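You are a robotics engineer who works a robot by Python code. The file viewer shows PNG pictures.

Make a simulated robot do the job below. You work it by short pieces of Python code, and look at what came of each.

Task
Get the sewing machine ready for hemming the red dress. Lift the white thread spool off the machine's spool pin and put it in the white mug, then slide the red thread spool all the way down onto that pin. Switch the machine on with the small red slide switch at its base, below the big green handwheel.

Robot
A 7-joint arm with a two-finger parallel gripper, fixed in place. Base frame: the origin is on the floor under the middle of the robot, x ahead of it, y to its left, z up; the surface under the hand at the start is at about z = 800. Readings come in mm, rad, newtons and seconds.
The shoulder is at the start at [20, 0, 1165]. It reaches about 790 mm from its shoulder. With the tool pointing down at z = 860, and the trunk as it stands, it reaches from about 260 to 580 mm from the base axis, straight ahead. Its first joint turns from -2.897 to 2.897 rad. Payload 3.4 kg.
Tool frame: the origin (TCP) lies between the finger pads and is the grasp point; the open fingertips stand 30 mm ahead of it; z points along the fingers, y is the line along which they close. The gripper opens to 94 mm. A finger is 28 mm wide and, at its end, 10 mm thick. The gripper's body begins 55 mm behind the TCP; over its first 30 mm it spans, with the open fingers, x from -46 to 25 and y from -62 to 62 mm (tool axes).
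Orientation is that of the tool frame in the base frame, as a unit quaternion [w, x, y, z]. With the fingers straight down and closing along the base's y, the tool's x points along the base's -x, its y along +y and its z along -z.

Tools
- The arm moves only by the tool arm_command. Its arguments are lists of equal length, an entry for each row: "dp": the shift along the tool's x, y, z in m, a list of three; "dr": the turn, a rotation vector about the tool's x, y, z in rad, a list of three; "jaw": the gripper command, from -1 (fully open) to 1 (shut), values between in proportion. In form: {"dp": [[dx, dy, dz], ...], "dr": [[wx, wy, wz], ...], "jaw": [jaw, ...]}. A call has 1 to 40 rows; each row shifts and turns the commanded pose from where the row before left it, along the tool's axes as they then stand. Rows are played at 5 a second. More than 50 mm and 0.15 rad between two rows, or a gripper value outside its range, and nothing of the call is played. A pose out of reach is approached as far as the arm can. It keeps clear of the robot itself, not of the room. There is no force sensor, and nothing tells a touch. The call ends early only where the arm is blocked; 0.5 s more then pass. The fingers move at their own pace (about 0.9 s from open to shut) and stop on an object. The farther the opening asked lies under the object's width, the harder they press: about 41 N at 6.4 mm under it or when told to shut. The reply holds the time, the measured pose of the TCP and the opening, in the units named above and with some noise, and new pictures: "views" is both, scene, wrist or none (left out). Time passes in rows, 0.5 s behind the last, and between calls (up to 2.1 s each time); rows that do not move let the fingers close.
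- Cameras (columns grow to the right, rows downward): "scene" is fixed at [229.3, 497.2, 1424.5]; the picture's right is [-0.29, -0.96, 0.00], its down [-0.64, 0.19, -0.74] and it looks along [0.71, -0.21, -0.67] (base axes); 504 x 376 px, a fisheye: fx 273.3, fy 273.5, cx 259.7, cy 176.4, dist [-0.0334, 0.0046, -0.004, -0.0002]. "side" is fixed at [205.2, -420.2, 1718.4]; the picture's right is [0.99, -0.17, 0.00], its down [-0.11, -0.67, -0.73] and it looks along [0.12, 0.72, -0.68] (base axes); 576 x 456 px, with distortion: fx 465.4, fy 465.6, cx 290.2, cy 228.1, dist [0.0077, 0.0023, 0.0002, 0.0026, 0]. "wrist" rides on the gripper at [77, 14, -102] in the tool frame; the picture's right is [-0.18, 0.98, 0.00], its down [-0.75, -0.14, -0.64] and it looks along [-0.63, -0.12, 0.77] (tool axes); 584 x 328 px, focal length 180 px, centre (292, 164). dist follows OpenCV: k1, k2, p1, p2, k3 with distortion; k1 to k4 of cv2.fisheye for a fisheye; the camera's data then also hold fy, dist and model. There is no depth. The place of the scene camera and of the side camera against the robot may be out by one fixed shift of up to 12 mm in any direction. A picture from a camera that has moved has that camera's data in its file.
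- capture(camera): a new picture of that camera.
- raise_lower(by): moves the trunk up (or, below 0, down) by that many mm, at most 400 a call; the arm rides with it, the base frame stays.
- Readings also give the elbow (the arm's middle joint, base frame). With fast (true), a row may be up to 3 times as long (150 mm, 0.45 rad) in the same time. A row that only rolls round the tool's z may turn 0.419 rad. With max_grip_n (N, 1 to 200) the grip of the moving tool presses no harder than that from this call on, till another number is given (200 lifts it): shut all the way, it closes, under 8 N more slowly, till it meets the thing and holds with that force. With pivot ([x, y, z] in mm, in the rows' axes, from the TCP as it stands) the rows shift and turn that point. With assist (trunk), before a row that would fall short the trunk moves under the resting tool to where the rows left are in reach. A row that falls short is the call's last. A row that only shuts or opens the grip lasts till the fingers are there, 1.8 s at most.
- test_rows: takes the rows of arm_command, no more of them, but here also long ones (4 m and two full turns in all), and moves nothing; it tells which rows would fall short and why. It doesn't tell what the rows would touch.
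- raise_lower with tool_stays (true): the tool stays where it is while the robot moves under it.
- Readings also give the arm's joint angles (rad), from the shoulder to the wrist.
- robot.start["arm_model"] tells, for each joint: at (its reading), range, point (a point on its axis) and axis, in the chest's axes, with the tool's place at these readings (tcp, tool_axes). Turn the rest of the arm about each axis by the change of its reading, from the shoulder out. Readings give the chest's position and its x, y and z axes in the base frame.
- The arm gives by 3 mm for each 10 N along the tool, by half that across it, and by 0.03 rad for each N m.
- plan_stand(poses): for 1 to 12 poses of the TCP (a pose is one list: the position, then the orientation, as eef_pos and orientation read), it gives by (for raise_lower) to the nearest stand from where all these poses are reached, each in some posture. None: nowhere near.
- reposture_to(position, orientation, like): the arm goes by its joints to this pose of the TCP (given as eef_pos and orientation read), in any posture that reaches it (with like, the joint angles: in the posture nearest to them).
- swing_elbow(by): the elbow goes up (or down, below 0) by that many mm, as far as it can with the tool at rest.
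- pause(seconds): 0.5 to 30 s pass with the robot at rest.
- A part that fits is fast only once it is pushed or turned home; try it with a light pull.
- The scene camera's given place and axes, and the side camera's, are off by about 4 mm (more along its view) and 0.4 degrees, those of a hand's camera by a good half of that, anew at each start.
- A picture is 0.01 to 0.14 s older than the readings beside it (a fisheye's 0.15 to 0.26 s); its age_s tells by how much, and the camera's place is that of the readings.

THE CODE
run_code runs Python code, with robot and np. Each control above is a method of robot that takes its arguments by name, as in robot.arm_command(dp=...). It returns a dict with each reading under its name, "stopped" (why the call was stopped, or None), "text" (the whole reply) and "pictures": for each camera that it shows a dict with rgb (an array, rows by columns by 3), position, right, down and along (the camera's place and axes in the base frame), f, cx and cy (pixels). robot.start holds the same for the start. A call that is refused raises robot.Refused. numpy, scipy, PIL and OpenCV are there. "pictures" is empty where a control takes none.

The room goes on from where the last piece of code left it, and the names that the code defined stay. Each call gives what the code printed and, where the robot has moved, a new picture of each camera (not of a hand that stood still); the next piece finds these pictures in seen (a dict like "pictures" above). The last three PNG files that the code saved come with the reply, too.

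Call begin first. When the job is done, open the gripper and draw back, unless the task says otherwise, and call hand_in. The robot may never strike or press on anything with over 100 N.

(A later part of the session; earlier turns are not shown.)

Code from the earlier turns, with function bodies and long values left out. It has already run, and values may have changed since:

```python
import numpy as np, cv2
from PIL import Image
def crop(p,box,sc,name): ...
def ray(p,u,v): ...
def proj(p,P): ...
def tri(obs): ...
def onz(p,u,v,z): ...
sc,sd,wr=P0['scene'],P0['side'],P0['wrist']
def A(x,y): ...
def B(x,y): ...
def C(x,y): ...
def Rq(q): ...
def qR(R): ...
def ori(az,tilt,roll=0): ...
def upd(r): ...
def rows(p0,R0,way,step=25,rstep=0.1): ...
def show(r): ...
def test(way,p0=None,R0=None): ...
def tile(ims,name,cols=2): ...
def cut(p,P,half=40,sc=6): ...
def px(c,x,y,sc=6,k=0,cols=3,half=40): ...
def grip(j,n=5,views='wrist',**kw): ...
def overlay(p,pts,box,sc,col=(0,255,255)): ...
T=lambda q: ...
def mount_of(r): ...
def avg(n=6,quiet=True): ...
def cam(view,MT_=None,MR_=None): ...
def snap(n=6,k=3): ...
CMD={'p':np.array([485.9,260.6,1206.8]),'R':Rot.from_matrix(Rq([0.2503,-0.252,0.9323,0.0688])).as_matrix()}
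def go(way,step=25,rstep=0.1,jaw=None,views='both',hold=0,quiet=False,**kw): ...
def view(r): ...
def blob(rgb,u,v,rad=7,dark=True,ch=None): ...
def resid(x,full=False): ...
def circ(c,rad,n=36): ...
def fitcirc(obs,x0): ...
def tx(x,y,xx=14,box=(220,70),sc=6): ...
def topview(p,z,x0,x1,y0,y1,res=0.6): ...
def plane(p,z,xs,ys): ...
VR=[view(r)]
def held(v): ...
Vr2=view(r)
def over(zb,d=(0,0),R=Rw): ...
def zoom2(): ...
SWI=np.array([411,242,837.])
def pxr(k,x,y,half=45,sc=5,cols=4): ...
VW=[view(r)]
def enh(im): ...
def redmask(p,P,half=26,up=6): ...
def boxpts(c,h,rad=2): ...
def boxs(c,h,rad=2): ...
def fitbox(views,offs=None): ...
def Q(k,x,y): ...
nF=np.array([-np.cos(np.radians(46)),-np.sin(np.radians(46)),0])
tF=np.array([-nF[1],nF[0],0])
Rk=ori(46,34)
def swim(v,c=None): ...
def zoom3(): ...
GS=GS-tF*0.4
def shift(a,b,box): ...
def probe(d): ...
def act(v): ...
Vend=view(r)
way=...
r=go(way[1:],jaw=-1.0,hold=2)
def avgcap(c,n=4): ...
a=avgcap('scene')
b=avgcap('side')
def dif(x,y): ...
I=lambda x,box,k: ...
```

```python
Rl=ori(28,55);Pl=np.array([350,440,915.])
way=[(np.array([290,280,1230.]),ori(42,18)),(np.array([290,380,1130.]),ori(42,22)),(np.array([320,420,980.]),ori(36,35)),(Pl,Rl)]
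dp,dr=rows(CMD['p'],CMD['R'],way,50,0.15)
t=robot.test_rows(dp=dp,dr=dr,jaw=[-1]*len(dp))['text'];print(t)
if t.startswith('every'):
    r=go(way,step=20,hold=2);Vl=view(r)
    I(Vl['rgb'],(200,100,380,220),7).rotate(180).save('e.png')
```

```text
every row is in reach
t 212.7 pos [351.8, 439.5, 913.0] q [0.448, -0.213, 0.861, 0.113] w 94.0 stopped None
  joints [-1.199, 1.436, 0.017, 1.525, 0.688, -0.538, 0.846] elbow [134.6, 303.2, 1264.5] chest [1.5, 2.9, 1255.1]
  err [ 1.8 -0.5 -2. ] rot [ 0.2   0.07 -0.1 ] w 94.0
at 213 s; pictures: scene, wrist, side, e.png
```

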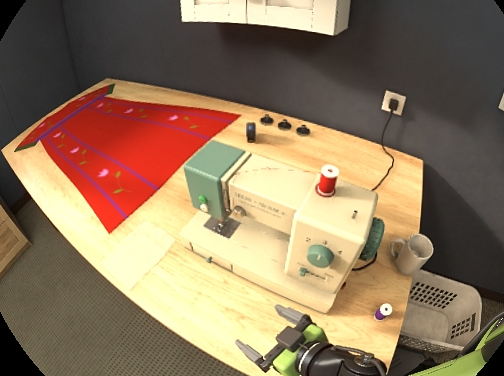

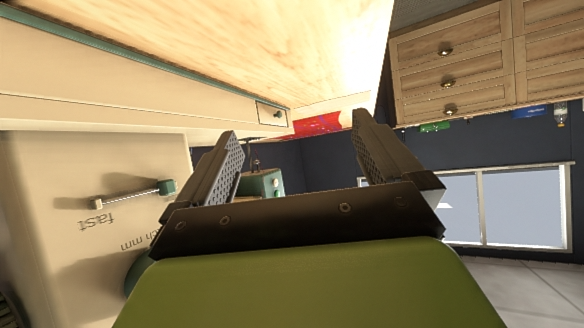

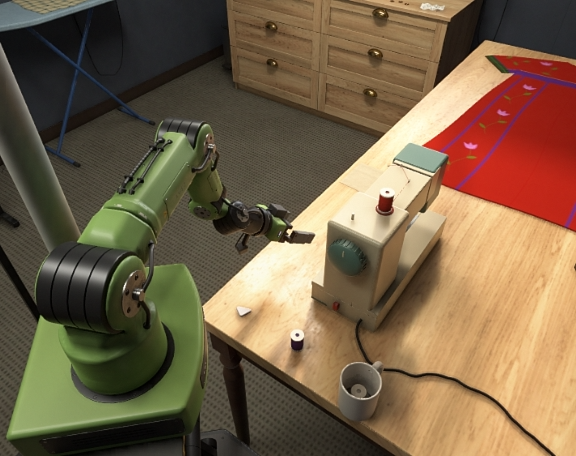

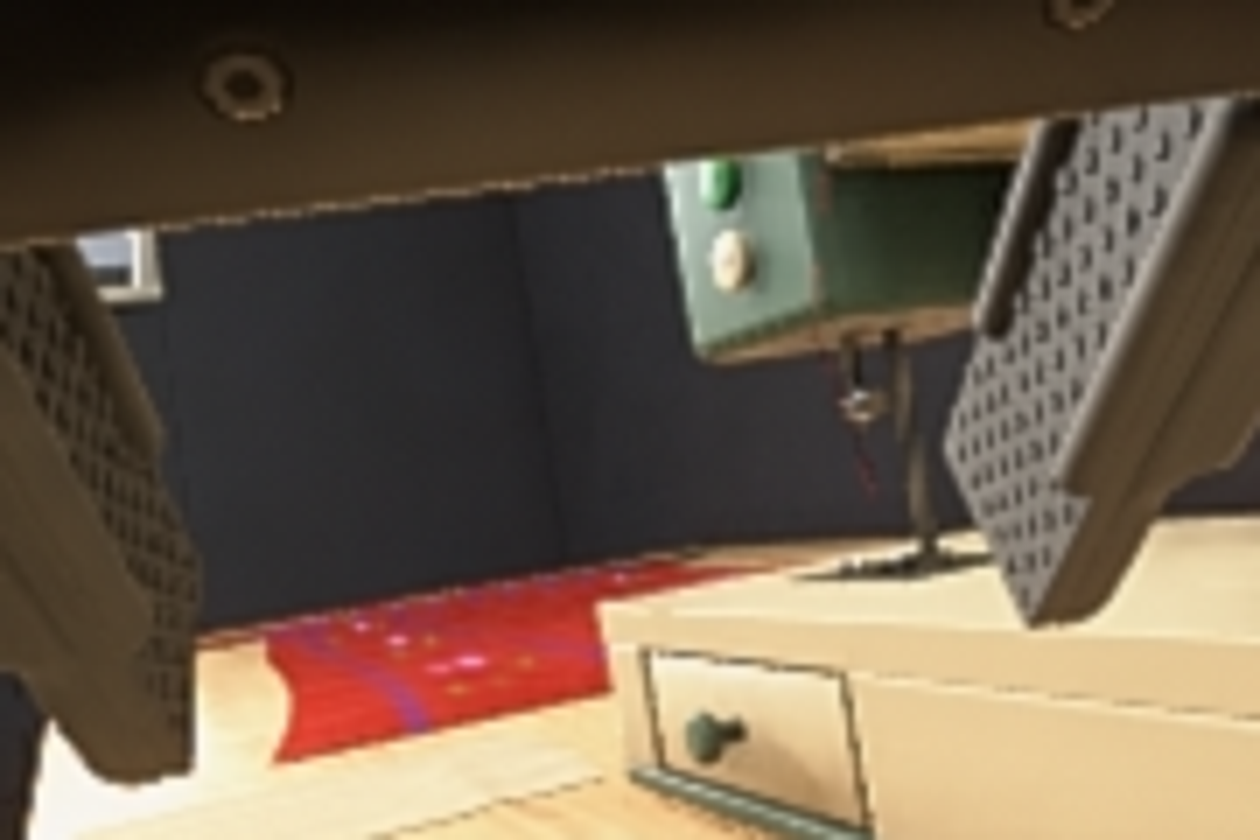

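```python
back=[way[2],way[1],way[0],(np.array([340,120,1330.]),ori(15,10))]
r=go(back,step=20,hold=2)
a=avgcap('scene');b=avgcap('side')
tile([I(sd['rgb'],(225,130,465,430),3),I(b,(225,130,465,430),3)],'f.png',2)
tile([I(dif(a,sc['rgb']),(0,60,504,376),2)],'g.png',1)
```

```text
t 219.3 pos [341.6, 118.8, 1327.7] q [0.088, -0.132, 0.987, 0.013] w 94.0 stopped None
  joints [-0.534, 0.045, -0.18, 1.829, 0.012, 1.089, 0.08] elbow [64.4, 20.9, 1573.5] chest [0.3, 1.8, 1253.9]
  err [ 1.6 -1.2 -2.3] rot [ 0.19 -0.17  0.25] w 94.0
at 219 s; pictures: scene, wrist, side, f.png, g.png
```

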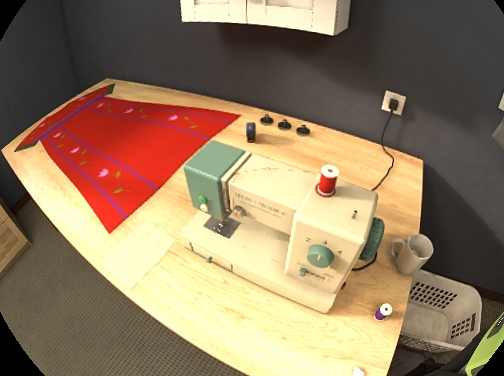

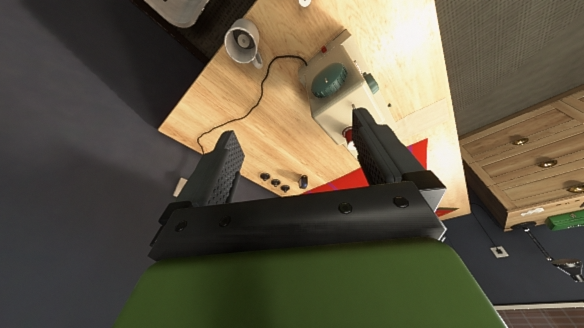

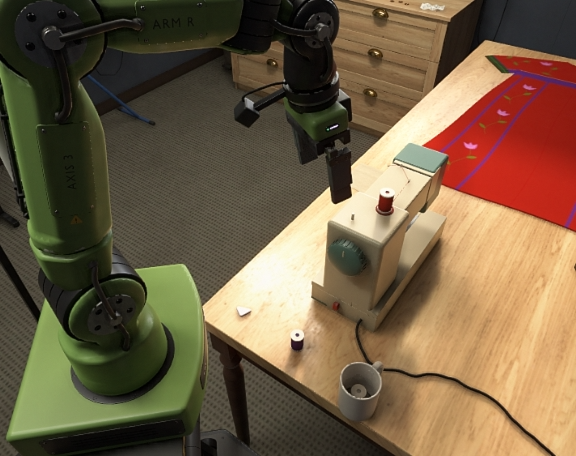

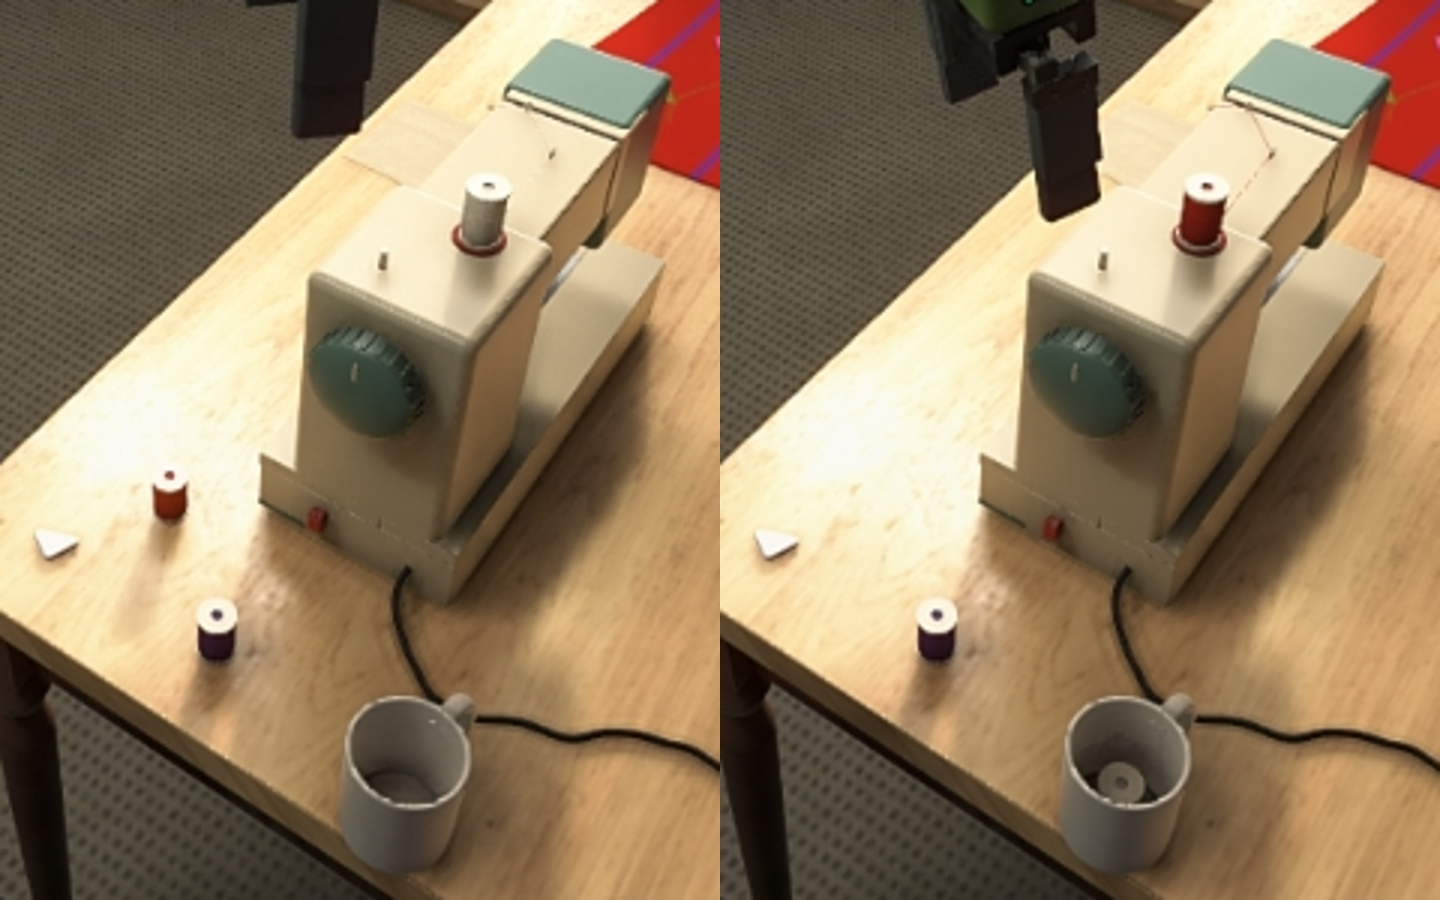

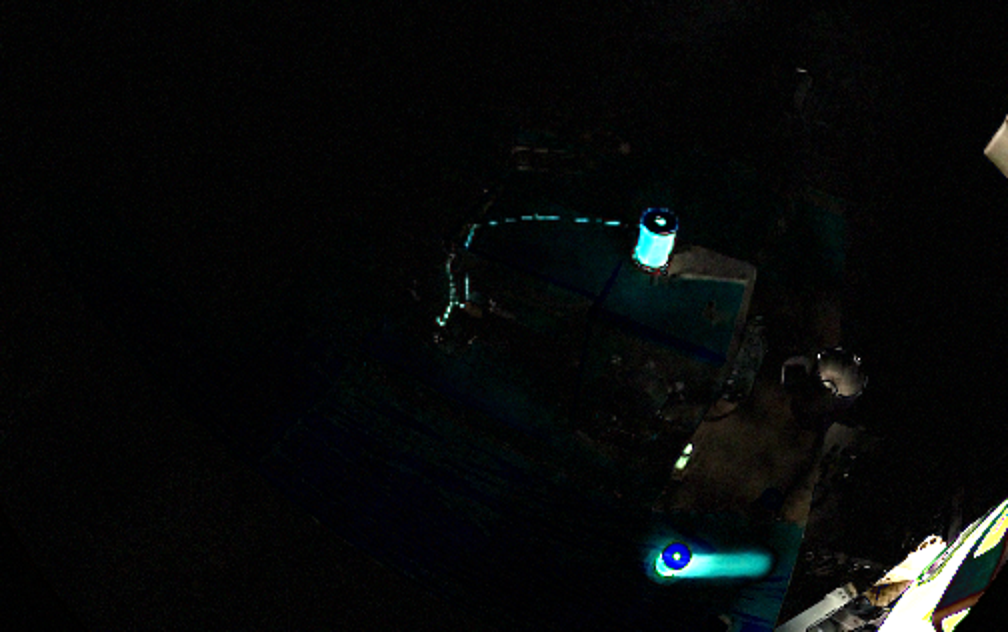

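```python
b8=b.round().astype(np.uint8);a8=a.round().astype(np.uint8)
for nm,box in dict(mug_outer=(335,395,385,425),mug_handle=(368,358,388,378),purple=(286,326,308,354),chalk=(232,303,255,320),wheel=(328,236,372,278),base=(355,305,385,335)).items(): print(nm,'side px',shift(sd['rgb'],b8,box))
for nm,box in dict(mug=(388,232,435,278),dial=(305,242,337,270),slider=(296,265,330,283)).items(): print(nm,'scene px',shift(sc['rgb'],a8,box))
```

```text
mug_outer side px (0.0, 0.0, 0.97)
mug_handle side px (0.0, 0.0, 1.0)
purple side px (0.0, 0.0, 1.0)
chalk side px (0.0, 0.0, 1.0)
wheel side px (0.12, -0.12, 0.99)
base side px (0.0, 0.0, 0.99)
mug scene px (0.0, 0.0, 0.99)
dial scene px (0.0, 0.0, 1.0)
slider scene px (0.0, 0.0, 1.0)
at 219 s; pictures: none, as the robot has not moved
```

Request:
hand_in()

```text
Handed in.
```

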